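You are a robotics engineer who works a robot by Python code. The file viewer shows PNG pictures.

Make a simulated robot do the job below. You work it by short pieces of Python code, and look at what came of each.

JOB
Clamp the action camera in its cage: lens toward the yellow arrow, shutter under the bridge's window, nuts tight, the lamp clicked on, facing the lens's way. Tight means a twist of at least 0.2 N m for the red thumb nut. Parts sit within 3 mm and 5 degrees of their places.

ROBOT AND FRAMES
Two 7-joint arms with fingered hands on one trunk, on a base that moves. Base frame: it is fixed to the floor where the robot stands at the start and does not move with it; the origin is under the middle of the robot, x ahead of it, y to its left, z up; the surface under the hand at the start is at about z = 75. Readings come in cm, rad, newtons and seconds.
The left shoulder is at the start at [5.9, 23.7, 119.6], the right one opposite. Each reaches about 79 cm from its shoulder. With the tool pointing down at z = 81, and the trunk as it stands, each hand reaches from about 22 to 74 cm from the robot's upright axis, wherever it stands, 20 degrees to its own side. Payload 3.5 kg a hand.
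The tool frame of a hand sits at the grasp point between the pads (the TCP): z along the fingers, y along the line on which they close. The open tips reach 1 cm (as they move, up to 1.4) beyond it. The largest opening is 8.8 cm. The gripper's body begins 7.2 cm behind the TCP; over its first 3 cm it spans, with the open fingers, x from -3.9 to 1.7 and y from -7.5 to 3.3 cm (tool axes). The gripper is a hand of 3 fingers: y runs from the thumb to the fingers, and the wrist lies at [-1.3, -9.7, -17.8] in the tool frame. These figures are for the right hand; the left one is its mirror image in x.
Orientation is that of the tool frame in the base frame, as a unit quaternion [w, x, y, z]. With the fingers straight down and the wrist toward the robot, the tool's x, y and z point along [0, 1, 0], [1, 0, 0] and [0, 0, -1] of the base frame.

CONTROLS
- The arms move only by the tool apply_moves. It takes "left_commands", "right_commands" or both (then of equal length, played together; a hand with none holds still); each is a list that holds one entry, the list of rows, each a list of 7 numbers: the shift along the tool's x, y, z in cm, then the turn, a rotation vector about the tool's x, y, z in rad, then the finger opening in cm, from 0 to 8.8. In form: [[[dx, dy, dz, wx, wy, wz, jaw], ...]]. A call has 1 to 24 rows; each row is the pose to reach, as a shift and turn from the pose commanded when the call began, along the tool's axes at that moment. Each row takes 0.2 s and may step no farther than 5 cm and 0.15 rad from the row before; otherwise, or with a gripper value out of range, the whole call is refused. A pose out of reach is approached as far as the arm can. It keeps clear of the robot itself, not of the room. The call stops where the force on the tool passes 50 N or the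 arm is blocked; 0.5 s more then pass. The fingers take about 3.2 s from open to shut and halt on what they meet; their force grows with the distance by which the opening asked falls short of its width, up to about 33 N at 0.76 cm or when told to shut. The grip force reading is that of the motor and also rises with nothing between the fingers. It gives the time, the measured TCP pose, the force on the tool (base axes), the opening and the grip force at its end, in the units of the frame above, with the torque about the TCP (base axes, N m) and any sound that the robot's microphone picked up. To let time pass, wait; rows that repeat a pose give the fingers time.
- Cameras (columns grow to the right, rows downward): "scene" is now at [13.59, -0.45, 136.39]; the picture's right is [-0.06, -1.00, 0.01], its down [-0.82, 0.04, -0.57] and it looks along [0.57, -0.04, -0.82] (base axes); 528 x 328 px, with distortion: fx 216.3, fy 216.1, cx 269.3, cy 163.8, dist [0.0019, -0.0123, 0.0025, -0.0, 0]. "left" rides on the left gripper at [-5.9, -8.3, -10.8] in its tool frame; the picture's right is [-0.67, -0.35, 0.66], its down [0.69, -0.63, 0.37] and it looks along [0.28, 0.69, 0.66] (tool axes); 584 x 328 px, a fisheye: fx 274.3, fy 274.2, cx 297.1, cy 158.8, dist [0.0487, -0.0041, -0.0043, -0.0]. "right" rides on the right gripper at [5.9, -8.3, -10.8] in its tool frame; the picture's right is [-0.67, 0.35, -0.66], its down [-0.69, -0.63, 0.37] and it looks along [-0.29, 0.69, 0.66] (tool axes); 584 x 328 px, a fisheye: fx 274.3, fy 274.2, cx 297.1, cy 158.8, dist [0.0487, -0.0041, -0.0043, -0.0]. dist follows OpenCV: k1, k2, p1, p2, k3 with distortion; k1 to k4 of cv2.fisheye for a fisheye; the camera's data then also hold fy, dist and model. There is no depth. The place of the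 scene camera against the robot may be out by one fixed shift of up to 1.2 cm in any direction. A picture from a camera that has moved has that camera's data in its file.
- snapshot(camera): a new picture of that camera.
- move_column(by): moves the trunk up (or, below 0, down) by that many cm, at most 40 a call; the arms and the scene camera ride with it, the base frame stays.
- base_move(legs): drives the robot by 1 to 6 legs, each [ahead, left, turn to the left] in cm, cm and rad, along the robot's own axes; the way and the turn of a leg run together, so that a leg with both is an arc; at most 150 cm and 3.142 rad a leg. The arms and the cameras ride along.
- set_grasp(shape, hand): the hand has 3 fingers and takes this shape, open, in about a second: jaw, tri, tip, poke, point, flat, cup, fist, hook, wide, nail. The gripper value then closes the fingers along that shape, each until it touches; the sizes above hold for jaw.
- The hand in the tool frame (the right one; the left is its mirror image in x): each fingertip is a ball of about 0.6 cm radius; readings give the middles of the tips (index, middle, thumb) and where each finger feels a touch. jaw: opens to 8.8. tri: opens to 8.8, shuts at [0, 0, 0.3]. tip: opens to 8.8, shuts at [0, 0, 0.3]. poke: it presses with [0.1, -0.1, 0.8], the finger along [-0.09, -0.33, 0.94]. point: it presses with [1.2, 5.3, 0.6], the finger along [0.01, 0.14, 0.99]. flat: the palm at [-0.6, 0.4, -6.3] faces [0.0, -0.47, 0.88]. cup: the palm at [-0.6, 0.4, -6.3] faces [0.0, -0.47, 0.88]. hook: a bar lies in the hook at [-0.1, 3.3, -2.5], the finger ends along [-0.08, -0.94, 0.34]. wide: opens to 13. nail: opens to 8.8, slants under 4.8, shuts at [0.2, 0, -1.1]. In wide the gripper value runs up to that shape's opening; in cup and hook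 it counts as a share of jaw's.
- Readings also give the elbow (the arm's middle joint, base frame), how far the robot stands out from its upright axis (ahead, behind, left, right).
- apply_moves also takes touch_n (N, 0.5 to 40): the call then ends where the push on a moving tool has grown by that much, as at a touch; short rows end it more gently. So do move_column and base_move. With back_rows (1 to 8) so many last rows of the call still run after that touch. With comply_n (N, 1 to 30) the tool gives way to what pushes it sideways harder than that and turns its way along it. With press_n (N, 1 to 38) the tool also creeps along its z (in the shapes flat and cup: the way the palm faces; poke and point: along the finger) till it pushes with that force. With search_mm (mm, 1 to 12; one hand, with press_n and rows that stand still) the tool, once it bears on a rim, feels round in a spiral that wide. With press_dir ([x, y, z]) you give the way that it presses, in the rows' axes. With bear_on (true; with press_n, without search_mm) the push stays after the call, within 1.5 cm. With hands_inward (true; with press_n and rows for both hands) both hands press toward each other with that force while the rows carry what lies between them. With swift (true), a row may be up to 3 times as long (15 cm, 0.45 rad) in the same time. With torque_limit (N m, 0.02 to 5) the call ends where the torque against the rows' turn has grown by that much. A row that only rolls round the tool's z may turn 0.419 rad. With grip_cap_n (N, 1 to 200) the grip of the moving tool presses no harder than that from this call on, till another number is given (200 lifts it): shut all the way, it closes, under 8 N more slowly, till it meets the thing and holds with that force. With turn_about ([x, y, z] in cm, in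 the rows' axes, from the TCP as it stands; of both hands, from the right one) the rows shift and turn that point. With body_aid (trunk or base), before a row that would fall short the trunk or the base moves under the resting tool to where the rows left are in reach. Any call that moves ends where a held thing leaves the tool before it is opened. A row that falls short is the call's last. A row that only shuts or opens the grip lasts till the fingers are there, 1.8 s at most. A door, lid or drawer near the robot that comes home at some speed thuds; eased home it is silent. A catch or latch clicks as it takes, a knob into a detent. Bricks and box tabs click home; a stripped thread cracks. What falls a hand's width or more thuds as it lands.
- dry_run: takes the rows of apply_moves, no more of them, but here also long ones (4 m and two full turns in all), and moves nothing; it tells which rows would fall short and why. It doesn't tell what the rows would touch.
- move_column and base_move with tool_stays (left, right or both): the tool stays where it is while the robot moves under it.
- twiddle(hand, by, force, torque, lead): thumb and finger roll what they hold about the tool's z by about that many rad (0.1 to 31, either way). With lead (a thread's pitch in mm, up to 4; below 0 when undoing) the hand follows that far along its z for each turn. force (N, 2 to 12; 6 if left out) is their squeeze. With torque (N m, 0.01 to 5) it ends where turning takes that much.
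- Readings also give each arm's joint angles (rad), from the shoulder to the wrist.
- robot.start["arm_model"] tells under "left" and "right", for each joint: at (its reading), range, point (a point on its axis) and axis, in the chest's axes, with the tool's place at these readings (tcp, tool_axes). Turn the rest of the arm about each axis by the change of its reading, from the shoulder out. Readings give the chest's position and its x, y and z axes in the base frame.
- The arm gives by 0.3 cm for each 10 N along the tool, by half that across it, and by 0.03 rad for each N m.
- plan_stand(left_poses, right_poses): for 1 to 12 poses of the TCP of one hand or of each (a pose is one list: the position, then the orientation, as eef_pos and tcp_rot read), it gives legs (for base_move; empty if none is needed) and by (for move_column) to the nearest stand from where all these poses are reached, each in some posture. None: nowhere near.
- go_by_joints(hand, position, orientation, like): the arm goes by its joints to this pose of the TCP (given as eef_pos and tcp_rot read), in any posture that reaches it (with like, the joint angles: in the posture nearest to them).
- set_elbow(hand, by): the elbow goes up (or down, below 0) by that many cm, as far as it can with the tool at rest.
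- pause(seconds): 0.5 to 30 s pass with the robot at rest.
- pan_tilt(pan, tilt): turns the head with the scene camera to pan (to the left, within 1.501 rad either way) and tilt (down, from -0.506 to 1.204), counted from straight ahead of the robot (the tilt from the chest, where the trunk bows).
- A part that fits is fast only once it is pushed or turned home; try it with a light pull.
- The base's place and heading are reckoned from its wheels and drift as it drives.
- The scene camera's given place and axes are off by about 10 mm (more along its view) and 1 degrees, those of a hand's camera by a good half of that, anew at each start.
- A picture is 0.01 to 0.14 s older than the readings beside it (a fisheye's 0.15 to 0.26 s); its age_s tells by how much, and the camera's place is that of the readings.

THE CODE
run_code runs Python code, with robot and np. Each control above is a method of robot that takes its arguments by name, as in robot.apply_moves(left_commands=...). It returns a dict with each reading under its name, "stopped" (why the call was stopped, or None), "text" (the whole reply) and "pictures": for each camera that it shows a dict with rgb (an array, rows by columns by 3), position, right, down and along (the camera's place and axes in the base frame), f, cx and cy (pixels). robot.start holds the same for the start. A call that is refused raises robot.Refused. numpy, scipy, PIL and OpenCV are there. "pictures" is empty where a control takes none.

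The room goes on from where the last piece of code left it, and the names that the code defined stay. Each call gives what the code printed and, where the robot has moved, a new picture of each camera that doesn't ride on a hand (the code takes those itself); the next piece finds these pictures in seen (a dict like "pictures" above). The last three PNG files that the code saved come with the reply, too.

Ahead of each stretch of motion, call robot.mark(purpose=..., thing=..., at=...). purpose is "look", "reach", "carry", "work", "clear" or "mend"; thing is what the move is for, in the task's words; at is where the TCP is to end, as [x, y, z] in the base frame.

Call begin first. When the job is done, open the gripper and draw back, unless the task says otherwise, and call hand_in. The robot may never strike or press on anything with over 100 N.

Request:
begin()

```text
The code runs in /workdir/runs/start0.
time: 0.0
left_eef_pos: [50.69, 15.2, 105.59]
left_tcp_rot: [0.0, 0.707, 0.708, 0.0]
left_ft_force: [0.2, 0.7, -0.3]
left_ft_torque: [0.02, -0.04, -0.02]
left_opening: 8.78
left_finger_force: 0.0
left_shape: jaw
left_fingertips: [[-0.46, 4.92, 0.23], [0.85, 4.97, 0.29], [0.04, -5.08, 0.13]]
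left_joint angles: [1.185, 0.941, -0.768, 2.039, 1.581, -2.028, 1.82]
left_elbow: [29.85, 41.68, 114.66]
right_eef_pos: [45.92, -17.96, 99.98]
right_tcp_rot: [0.001, 0.707, 0.707, 0.0]
right_ft_force: [0.0, -0.1, 1.1]
right_ft_torque: [-0.03, 0.0, 0.0]
right_opening: 8.74
right_finger_force: 0.0
right_shape: jaw
right_fingertips: [[0.54, 4.94, 0.25], [-0.89, 5.0, 0.32], [0.02, -4.93, 0.03]]
right_joint angles: [0.609, -0.148, 0.11, 2.222, 0.962, -2.747, 1.115]
right_elbow: [20.23, -18.02, 93.51]
trunk travel left (down, up): [-26.5, 19.0]
robot x, y, heading: [-0.06, -0.18, -0.005]
stands out: [57.0, 23.0, 48.7, 30.9]
chest position: [0.28, 0.06, 118.91]
chest axes: [[0.995, -0.0001, -0.0996], [0.0, 1.0, -0.0006], [0.0996, 0.0006, 0.995]]
head pan, tilt: [-0.056, 0.86]
at 0 s; pictures: scene
```

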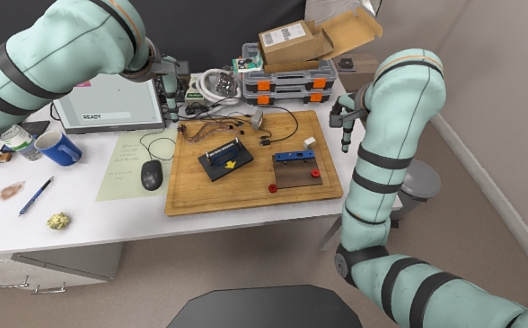

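```python
from PIL import Image
import cv2, json
print(robot.start.keys())
print(robot.start['arm_model'])
def save(p,name,crop=None,s=1):
    im=Image.fromarray(p['rgb'])
    if crop: im=im.crop(crop)
    im=im.resize((int(im.width*s),int(im.height*s)),Image.BICUBIC)
    im.save(name)
P={}
for c in ['scene','left','right']:
    r=robot.snapshot(camera=c)
    P[c]=r['pictures'][c]
    print(c,{k:v for k,v in P[c].items() if k!='rgb'})
save(P['scene'],'s.png',(155,90,355,230),6)
save(P['left'],'l.png',None,2)
save(P['right'],'r.png',None,2)
```

```text
dict_keys(['stopped', 'text', 'time', 'left_eef_pos', 'left_tcp_rot', 'left_ft_force', 'left_ft_torque', 'left_opening', 'left_finger_force', 'left_shape', 'left_fingertips', 'left_joint angles', 'left_elbow', 'right_eef_pos', 'right_tcp_rot', 'right_ft_force', 'right_ft_torque', 'right_opening', 'right_finger_force', 'right_shape', 'right_fingertips', 'right_joint angles', 'right_elbow', 'trunk travel left (down, up)', 'robot x, y, heading', 'stands out', 'chest position', 'chest axes', 'head pan, tilt', 'pictures', 'arm_model'])
{'left': {'at': [1.18525, 0.93986, -0.76794, 2.03889, 1.58127, -2.0272, 1.82038], 'range': [[-1.15192, 2.96706], [-0.40143, 2.56563], [-2.56563, 2.56563], [0.03491, 2.51327], [-2.86234, 2.86234], [-2.86234, 2.86234], [-3.00197, 3.00197]], 'point': [[3.65, 17.23, 0.11], [5.5, 23.6, 1.3], [12.21, 29.56, 0.31], [29.77, 41.5, -1.05], [34.81, 34.0, 2.19], [39.64, 16.36, 8.78], [43.38, 16.36, 4.74]], 'axis': [[0.0009, -0.9552, -0.2961], [0.3736, -0.2743, 0.8861], [-0.7435, -0.6597, 0.1093], [0.1394, -0.3127, -0.9396], [-0.2482, 0.9075, -0.3389], [-0.9555, 0.214, -0.2033], [-0.6797, -0.0005, 0.7335]], 'slides': [False, False, False, False, False, False, False], 'tcp': [51.08, 15.1, -7.93], 'tool_axes':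 [[-0.0001, 1.0, 0.0006], [0.9949, 0.0001, 0.1014], [0.1014, 0.0006, -0.9949]]}, 'right': {'at': [0.60877, -0.14818, 0.10943, 2.22111, 0.96185, -2.74767, 1.11474], 'range': [[-1.15192, 2.96706], [-0.40143, 2.56563], [-2.56563, 2.56563], [0.03491, 2.51327], [-2.86234, 2.86234], [-2.86234, 2.86234], [-3.00197, 3.00197]], 'point': [[3.66, -17.37, 0.09], [4.79, -24.0, 0.43], [9.47, -22.23, -7.1], [22.81, -17.92, -23.1], [28.73, -17.99, -15.55], [35.65, -19.34, 2.57], [39.38, -19.33, -1.46]], 'axis': [[-0.0008, -0.9555, 0.295], [-0.8188, -0.1687, -0.5488], [0.5178, 0.1961, -0.8328], [0.1573, -0.9786, -0.1326], [0.3558, -0.0691, 0.932], [0.9102, -0.3817, 0.1609], [0.6793, 0.0002, -0.7338]], 'slides': [False, False, False, False, False, False, False], 'tcp': [47.08, -18.06, -14.14], 'tool_axes': [[0.0002, 1.0, 0.0005], [0.9949, -0.0003, 0.1009], [0.1009, 0.0004, -0.9949]]}}
scene {'position': array([ 13.59,  -0.45, 136.39]), 'right': array([-0.0557, -0.9984,  0.0062]), 'down': array([-0.8185,  0.0421, -0.573 ]), 'along': array([ 0.5718, -0.037 , -0.8196]), 'f': 216.3, 'cx': 269.3, 'cy': 163.8, 'fy': 216.1, 'dist': array([ 0.0019, -0.0123,  0.0025, -0.    ,  0.    ]), 'model': 'radial', 'age_s': 0.122}
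left {'position': array([ 42.27,   9.55, 116.35]), 'right': array([-0.349 , -0.6701, -0.6551]), 'down': array([-0.6291,  0.6857, -0.3663]), 'along': array([ 0.6947,  0.2843, -0.6608]), 'f': 274.3, 'cx': 297.1, 'cy': 158.8, 'fy': 274.2, 'dist': array([ 0.0487, -0.0041, -0.0043, -0.    ]), 'model': 'fisheye', 'age_s': 0.216}
right {'position': array([ 37.68, -11.98, 110.54]), 'right': array([ 0.348 , -0.6704,  0.6553]), 'down': array([-0.6301, -0.6848, -0.3661]), 'along': array([ 0.6942, -0.2855, -0.6607]), 'f': 274.3, 'cx': 297.1, 'cy': 158.8, 'fy': 274.2, 'dist': array([ 0.0487, -0.0041, -0.0043, -0.    ]), 'model': 'fisheye', 'age_s': 0.199}
at 0 s; pictures: s.png, l.png, r.png
```

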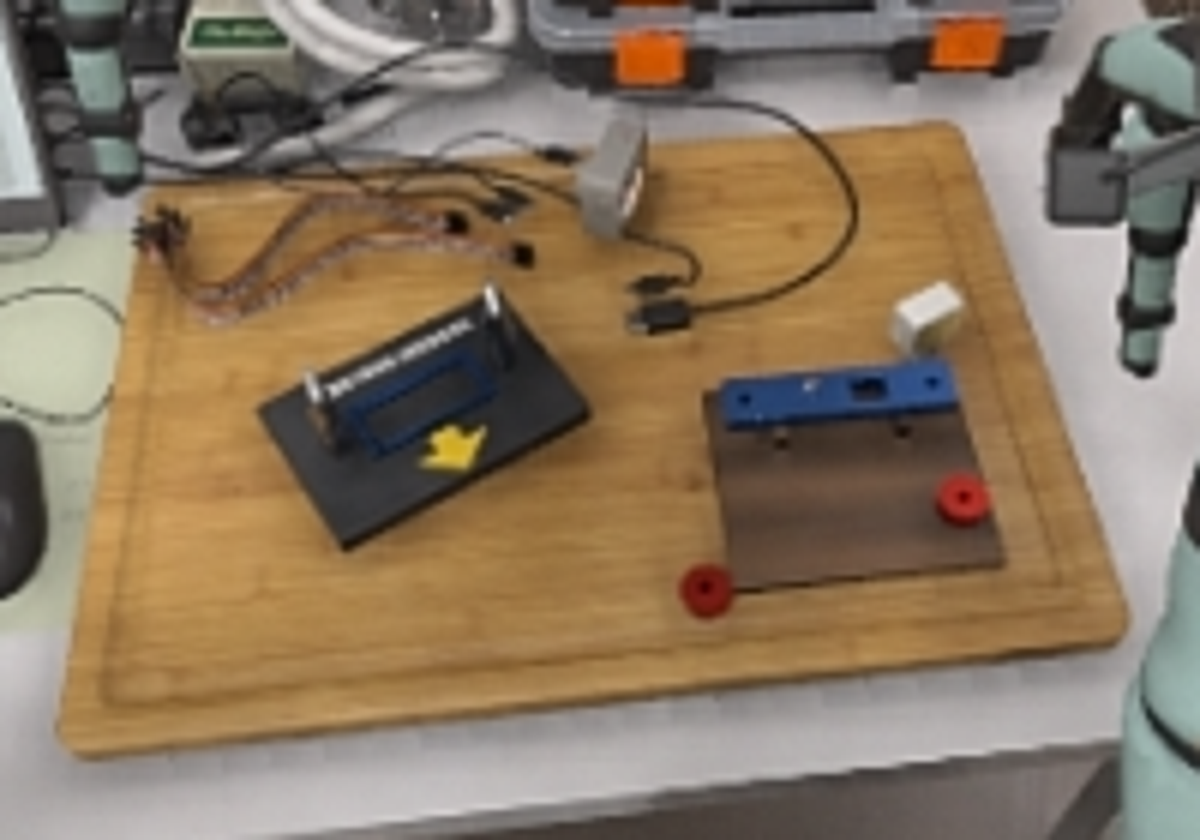

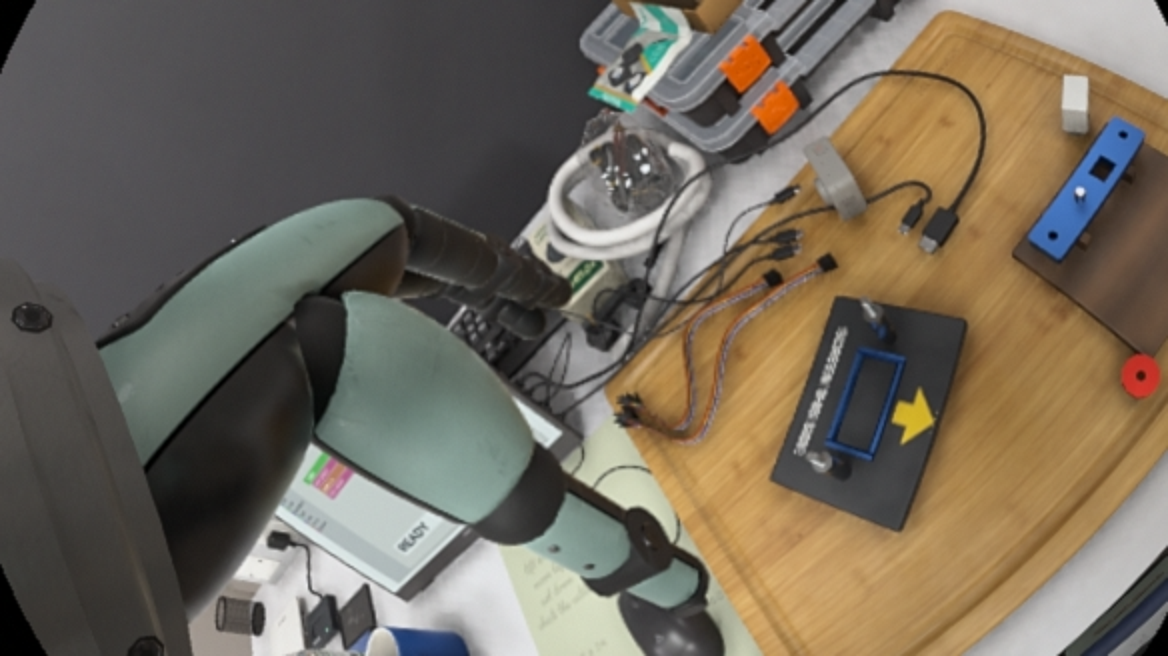

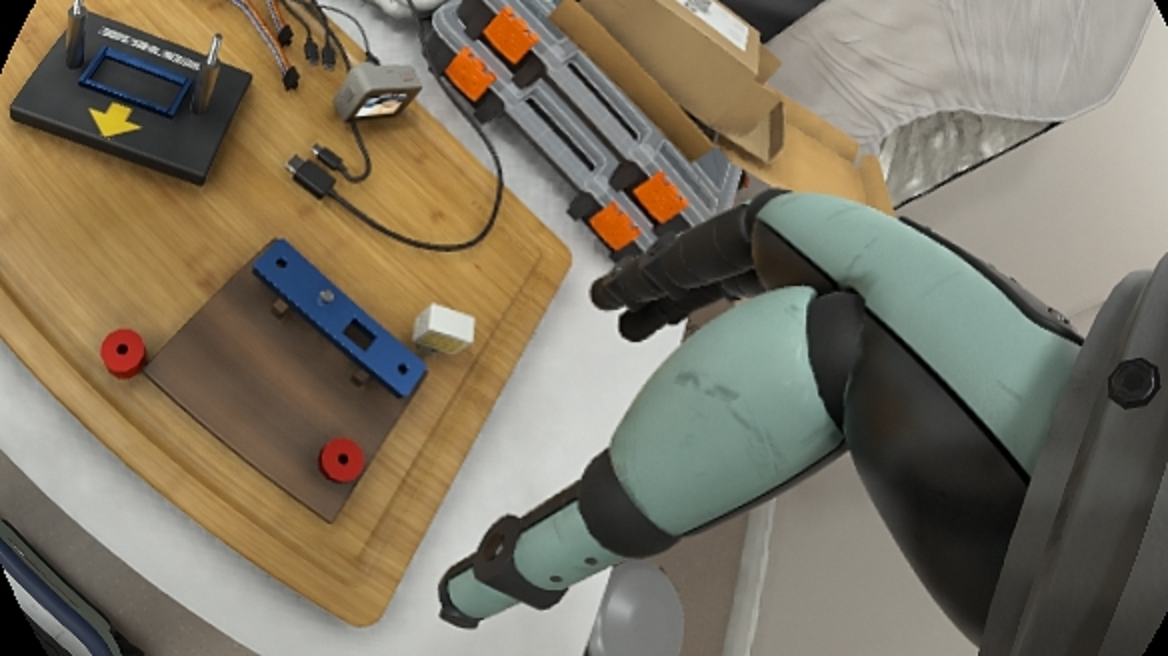

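```python
save(P['right'],'r1.png',(0,0,230,110),6)
save(P['right'],'r2.png',(40,100,260,270),6)
save(P['left'],'l1.png',(370,20,584,280),5)
```

```text
at 0 s; pictures: r1.png, r2.png, l1.png
```

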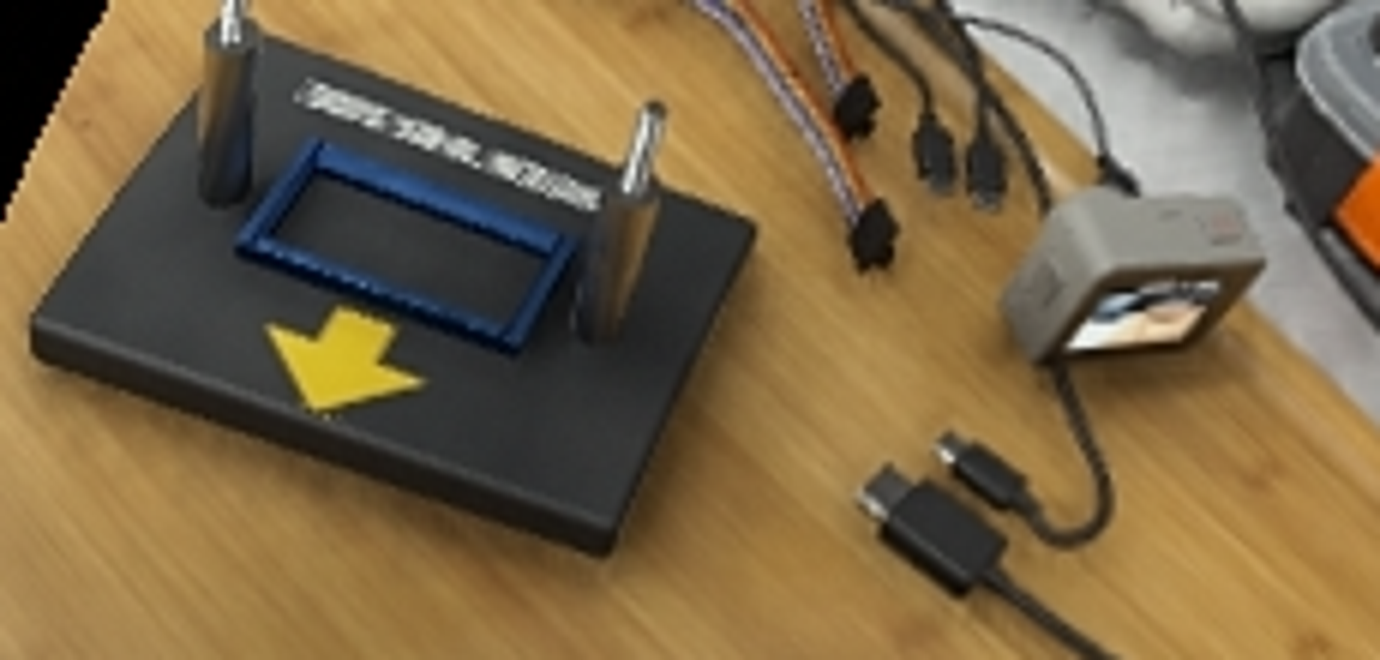

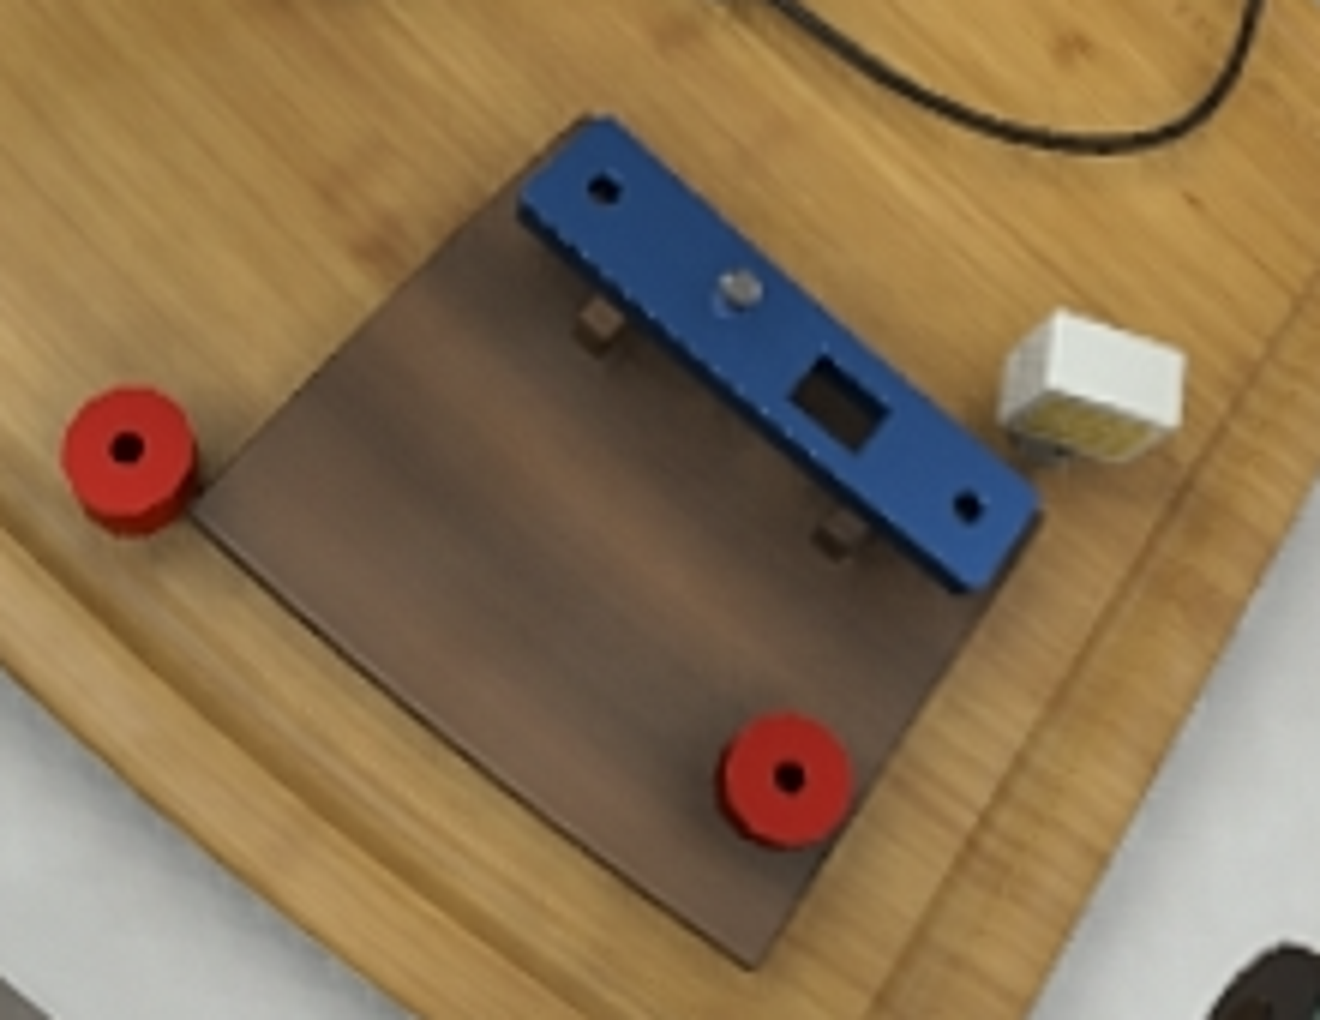

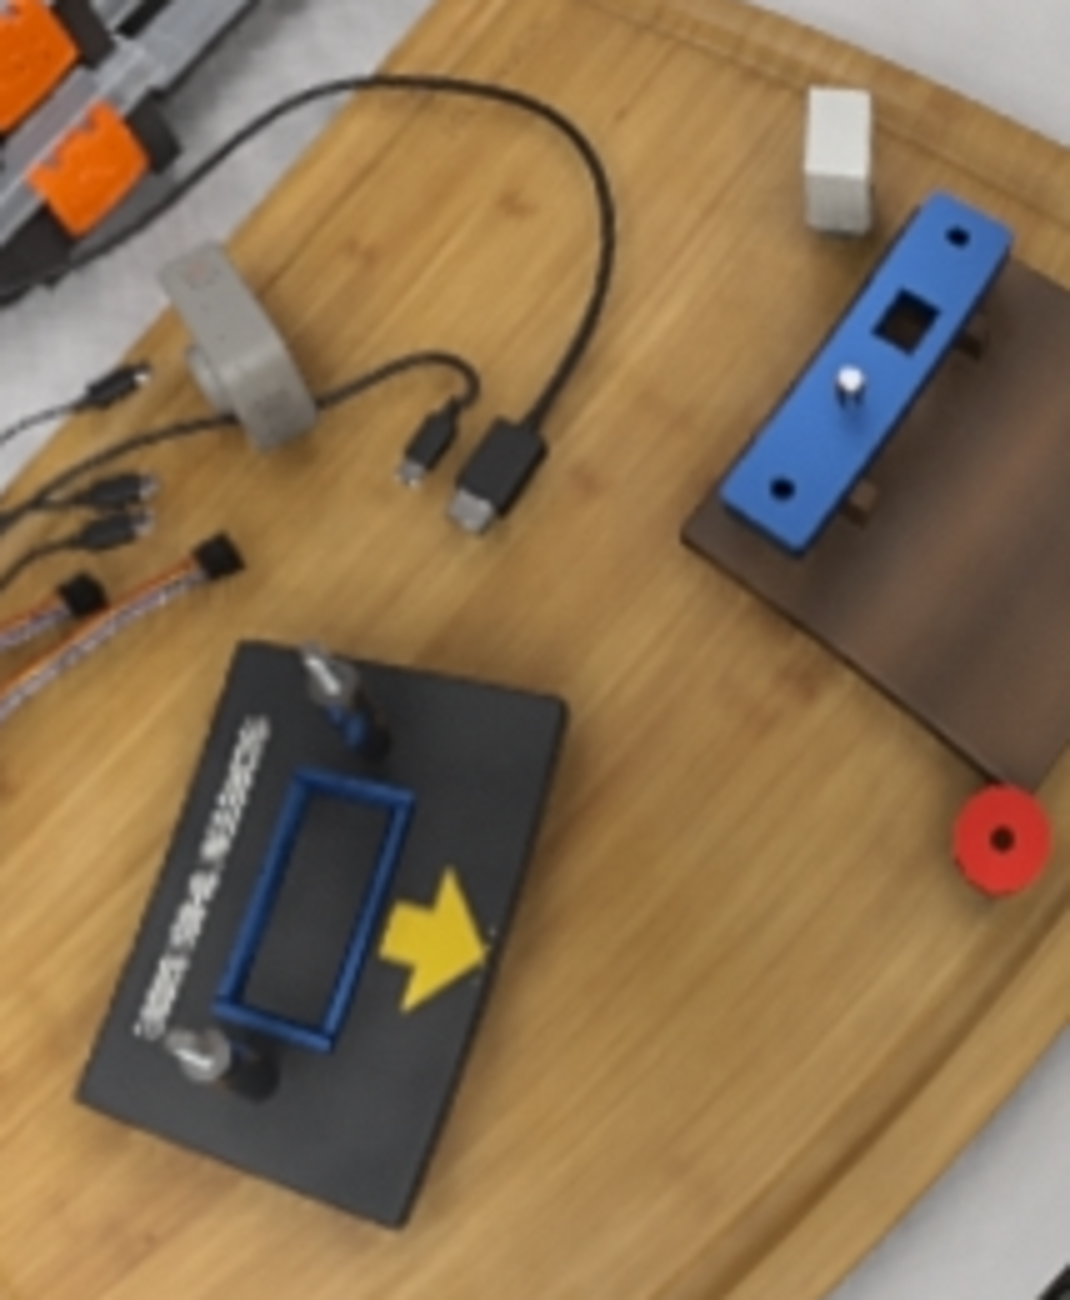

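```python
from scipy.spatial.transform import Rotation as Rot
from scipy.optimize import least_squares
np.set_printoptions(precision=3,suppress=True,linewidth=160)
def Kof(p): return np.array([[p['f'],0,p['cx']],[0,p['fy'],p['cy']],[0,0,1.]])
def Rof(p):
    M=np.array([p['right'],p['down'],p['along']]).T
    U,_,V=np.linalg.svd(M); return U@V
def und(p,uv):
    uv=np.array(uv,float).reshape(-1,1,2)
    if p['model']=='fisheye': n=cv2.fisheye.undistortPoints(uv,Kof(p),np.array(p['dist'],float))
    else: n=cv2.undistortPoints(uv,Kof(p),np.array(p['dist'],float))
    n=n.reshape(-1,2); d=np.c_[n,np.ones(len(n))]
    return d/np.linalg.norm(d,axis=1,keepdims=True)
def ray(p,uv): return np.array(p['position'],float),Rof(p)@und(p,uv)[0]
def proj(p,X):
    X=np.array(X,float).reshape(-1,3); c=(X-p['position'])@Rof(p)
    k=p['dist']
    if p['model']=='fisheye':
        r=np.hypot(c[:,0],c[:,1]); th=np.arctan2(r,c[:,2]); td=th*(1+k[0]*th**2+k[1]*th**4+k[2]*th**6+k[3]*th**8)
        x=c[:,0]/np.maximum(r,1e-9)*td; y=c[:,1]/np.maximum(r,1e-9)*td
    else:
        a=c[:,0]/c[:,2]; b=c[:,1]/c[:,2]; r2=a*a+b*b; g=1+k[0]*r2+k[1]*r2**2+k[4]*r2**3
        x=a*g+2*k[2]*a*b+k[3]*(r2+2*a*a); y=b*g+k[2]*(r2+2*b*b)+2*k[3]*a*b
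    return np.c_[p['f']*x+p['cx'],p['fy']*y+p['cy']]
def onz(p,uv,z):
    o,d=ray(p,uv); return o+d*(z-o[2])/d[2]
def tri(obs):
    A=np.zeros((3,3));b=np.zeros(3)
    for p,uv in obs:
        o,d=ray(p,uv); M=np.eye(3)-np.outer(d,d); A+=M;b+=M@o
    X=np.linalg.solve(A,b)
    return X,[np.round(proj(p,X)[0]-uv,1) for p,uv in obs]
def cr(x0,y0,s): return lambda u,v:(x0+(u+.5)/s-.5,y0+(v+.5)/s-.5)
S=cr(155,90,6);R1=cr(0,0,6);R2=cr(40,100,6);L1=cr(370,20,5)
F={
'holeL':dict(scene=S(744,399),right=R2(603,188),left=L1(782,488)),
'holeR':dict(scene=S(932,383),right=R2(967,506),left=L1(958,236)),
'stud':dict(scene=S(811,383),right=R2(741,286),left=L1(850,379)),
'win':dict(scene=S(869,387),right=R2(839,403),left=L1(905,321)),
'nut1':dict(scene=S(705,586),right=R2(126,446),left=L1(1002,838)),
'nut2':dict(scene=S(964,497),right=R2(789,776)),
'arrow':dict(scene=S(468,472),right=R1(318,414),left=L1(490,950)),
'arrL':dict(scene=S(417,465),right=R1(264,325),left=L1(405,1012)),
'arrR':dict(scene=S(487,425),right=R1(427,380),left=L1(450,868)),
'plFL':dict(scene=S(343,541),right=R1(30,318),left=L1(403,1226)),
'plFR':dict(scene=S(592,407),right=R1(610,527),left=L1(566,700)),
'plBR':dict(right=R1(756,220),left=L1(240,641)),
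'plBL':dict(scene=S(257,409),left=L1(77,1100)),
'postR':dict(scene=S(491,288),right=R1(655,106),left=L1(312,654)),
'postL':dict(scene=S(310,374),left=L1(178,1042)),
'trayFL':dict(right=R2(192,512),left=L1(1020,795)),
'rimFL':dict(right=R1(236,243),left=L1(331,1048)),
'rimFR':dict(right=R1(520,345),left=L1(414,793)),
'rimBR':dict(right=R1(577,233),left=L1(297,769)),
'rimBL':dict(right=R1(314,138),left=L1(213,1012)),
}
for k,v in F.items():
    X,e=tri([(P[c],uv) for c,uv in v.items()]); print(k,X,e)
```

```text
holeL [54.025 -5.811 81.417] [array([-0.6,  2. ]), array([ 5.6, -5.4]), array([2.7, 0.7])]
holeR [ 54.706 -15.648  81.173] [array([-1.5,  2.1]), array([ 7. , -4.3]), array([2.8, 0.4])]
stud [54.275 -9.231 82.157] [array([-0.9,  2.1]), array([ 6.3, -5.4]), array([2.8, 0.5])]
win [ 54.397 -12.249  81.338] [array([-1.3,  2.3]), array([ 6.8, -5.1]), array([ 3. , -0.1])]
nut1 [44.056 -3.156 80.115] [array([-0.6,  1. ]), array([ 4.7, -4.6]), array([3.3, 1.6])]
nut2 [ 45.563 -15.321  85.497] [array([-0.4, -0.2]), array([0.5, 1.1])]
arrow [51.472  8.315 79.876] [array([0.9, 1.1]), array([ 3.5, -4.5]), array([0.8, 2.7])]
arrL [51.744 10.941 80.1  ] [array([0.9, 1.6]), array([ 3.7, -5.1]), array([0.7, 2.2])]
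arrR [53.838  7.503 80.279] [array([0.4, 2. ]), array([ 4.1, -5.5]), array([1.3, 1. ])]
plFL [47.511 14.317 80.038] [array([1. , 1.2]), array([ 2.9, -4.2]), array([0.1, 2.3])]
plFR [54.892  2.125 80.146] [array([-0.2,  1.8]), array([ 4.8, -5.2]), array([2.2, 1. ])]
plBR [63.604  7.478 79.113] [array([ 3.1, -1.6]), array([1.6, 3. ])]
plBL [55.607 19.363 81.264] [array([ 0.9, -0.1]), array([-1.4,  1.5])]
postR [58.105  6.776 86.378] [array([0.2, 1.8]), array([ 4.2, -4.2]), array([0.7, 0.9])]
postL [52.708 14.91  87.661] [array([ 0.6, -0.2]), array([-1. ,  1.4])]
trayFL [44.33  -4.552 78.534] [array([ 4.6, -3.3]), array([2.7, 4.2])]
rimFL [52.165 13.027 79.894] [array([ 3.3, -1.7]), array([1.6, 3.3])]
rimFR [55.964  6.988 79.769] [array([ 3.4, -1.8]), array([1.8, 3.3])]
rimBR [58.876  8.885 79.903] [array([ 3.1, -1.6]), array([1.6, 3. ])]
rimBL [55.265 14.974 79.691] [array([ 2.6, -1.3]), array([1.3, 2.7])]
at 0 s; pictures: none, as the robot has not moved
```

```python
from PIL import ImageDraw
def q2R(q): return Rot.from_quat([q[1],q[2],q[3],q[0]]).as_matrix()
def R2q(R):
    q=Rot.from_matrix(R).as_quat(); return [q[3],q[0],q[1],q[2]]
def avgsnap(c,n=6):
    acc=0
    for i in range(n):
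        r=robot.snapshot(camera=c); p=r['pictures'][c]; acc=acc+p['rgb'].astype(float)
    p=dict(p); p['rgb']=np.clip(acc/n+.5,0,255).astype(np.uint8); p['cam']=c
    return p,r
r=robot.snapshot(camera='scene'); print(r.keys()); print(r['text'])
for c in P: P[c],_=avgsnap(c)
def view(p,name,crop=None,s=2,pts=None,lines=None,uv=None,gam=1.0,grid=False):
    a=p['rgb']
    if gam!=1: a=(255*(a/255.)**gam).astype(np.uint8)
    im=Image.fromarray(a)
    if crop is None: crop=(0,0,im.width,im.height)
    crop=tuple(int(x) for x in crop)
    im=im.crop(crop); im=im.resize((int(im.width*s),int(im.height*s)),Image.BICUBIC)
    d=ImageDraw.Draw(im)
    T=lambda q:((q[0]-crop[0]+.5)*s-.5,(q[1]-crop[1]+.5)*s-.5)
    if pts is not None:
        for q in proj(p,pts):
            x,y=T(q); d.line([x-5,y,x+5,y],fill=(255,0,255)); d.line([x,y-5,x,y+5],fill=(255,0,255))
    if uv is not None:
        for q in uv:
            x,y=T(q); d.ellipse([x-3,y-3,x+3,y+3],outline=(0,255,0))
    if lines is not None:
        for l in lines:
            d.line([T(q) for q in proj(p,l)],fill=(0,255,0))
    if name: im.save(name)
    return im
st=robot.start
def tips(st,h): return np.array(st[h+'_eef_pos'])+np.array(st[h+'_fingertips'])@q2R(st[h+'_tcp_rot']).T
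def ball(p,X,r):
    d=X-p['position']; d/=np.linalg.norm(d); a=np.cross(d,[0.1,0.2,1]); a/=np.linalg.norm(a); b=np.cross(d,a)
    t=np.linspace(0,2*np.pi,33)[:,None]; return X+r*(np.cos(t)*a+np.sin(t)*b)
view(P['right'],'r.png',(190,100,380,328),5,pts=tips(st,'right'),lines=[ball(P['right'],X,.6) for X in tips(st,'right')],gam=.6)
view(P['left'],'l.png',(200,100,390,328),5,pts=tips(st,'left'),lines=[ball(P['left'],X,.6) for X in tips(st,'left')],gam=.6)
T=np.r_[tips(st,'left'),tips(st,'right')]
view(P['scene'],'s.png',(140,50,380,170),5,pts=T,lines=[ball(P['scene'],X,.6) for X in T],gam=.7)
```

```text
dict_keys(['stopped', 'text', 'taken', 'pictures'])
taken
at 0 s; pictures: r.png, l.png, s.png
```

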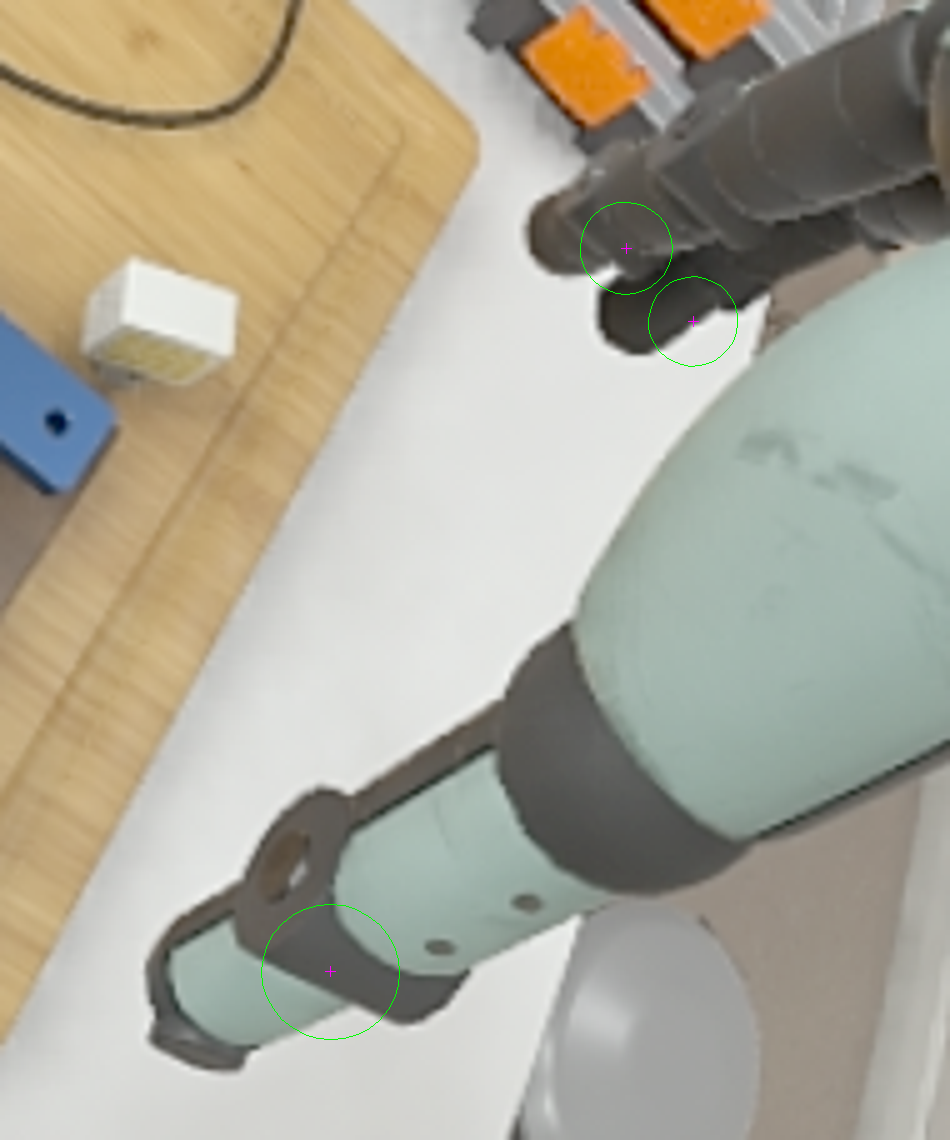

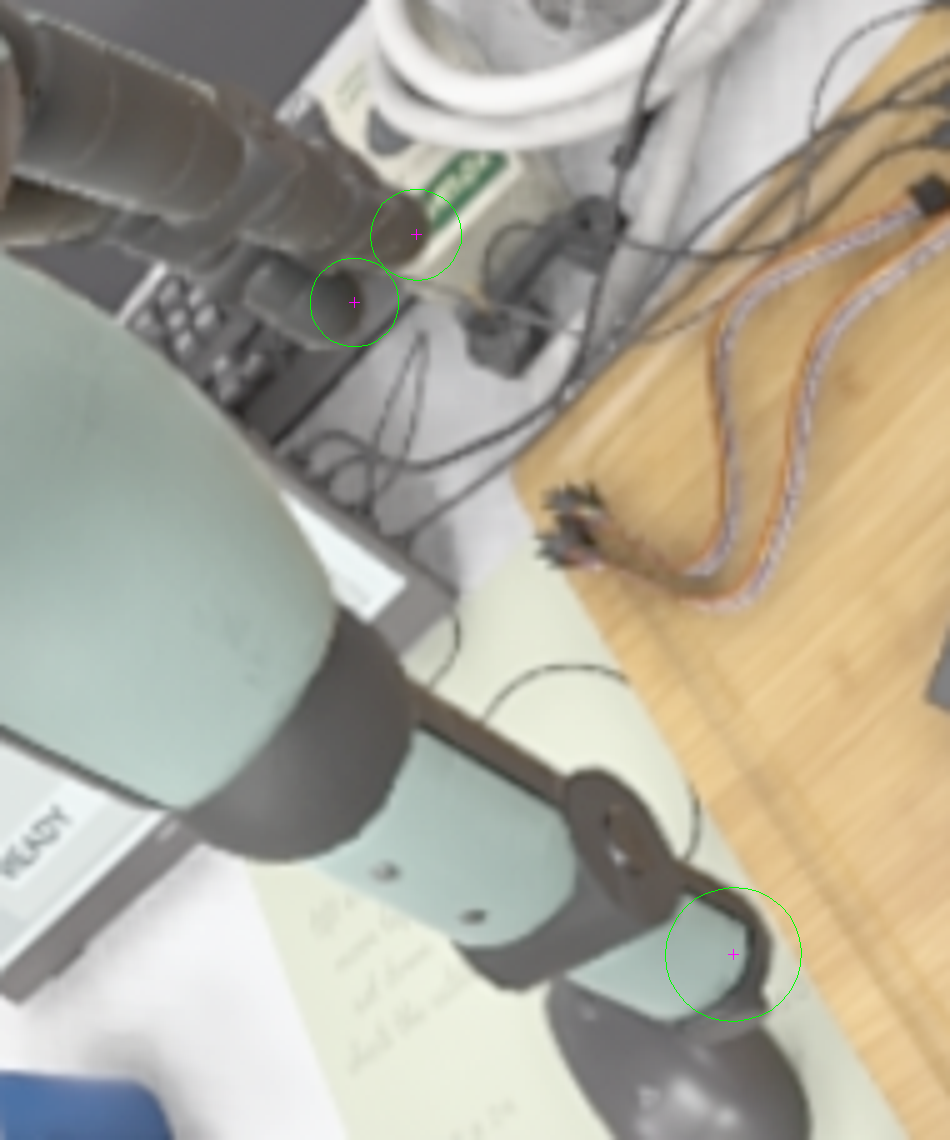

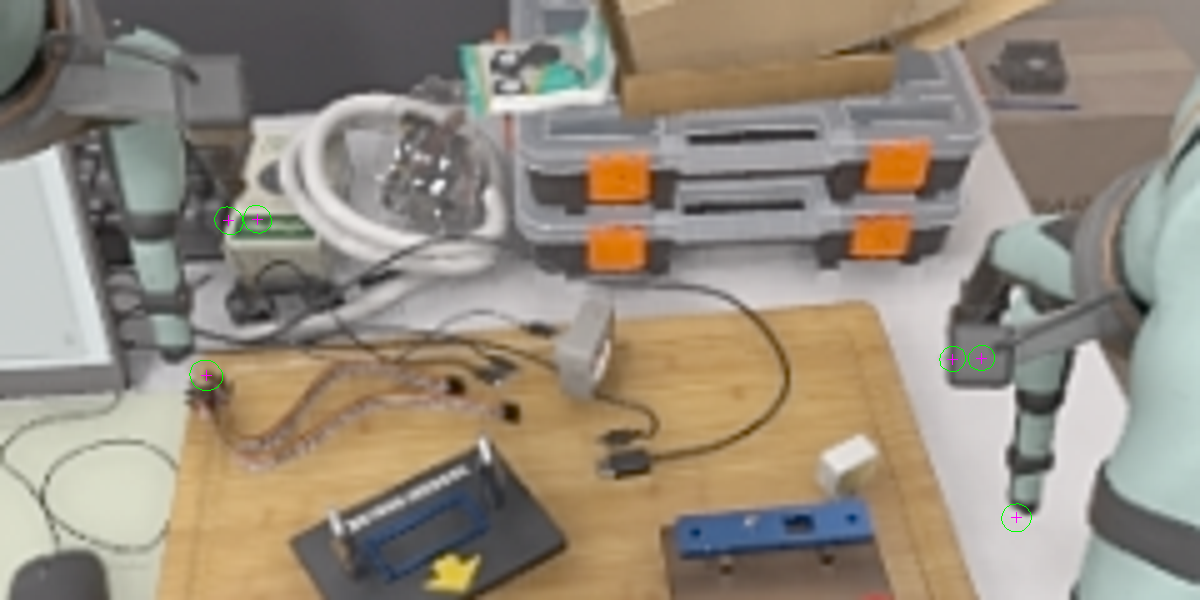

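```python
view(P['right'],'r.png',(100,0,400,160),5)
view(P['left'],'l.png',(260,0,520,180),5)
view(P['scene'],'s.png',(190,20,390,160),7)
```

```text
at 0 s; pictures: r.png, l.png, s.png
```

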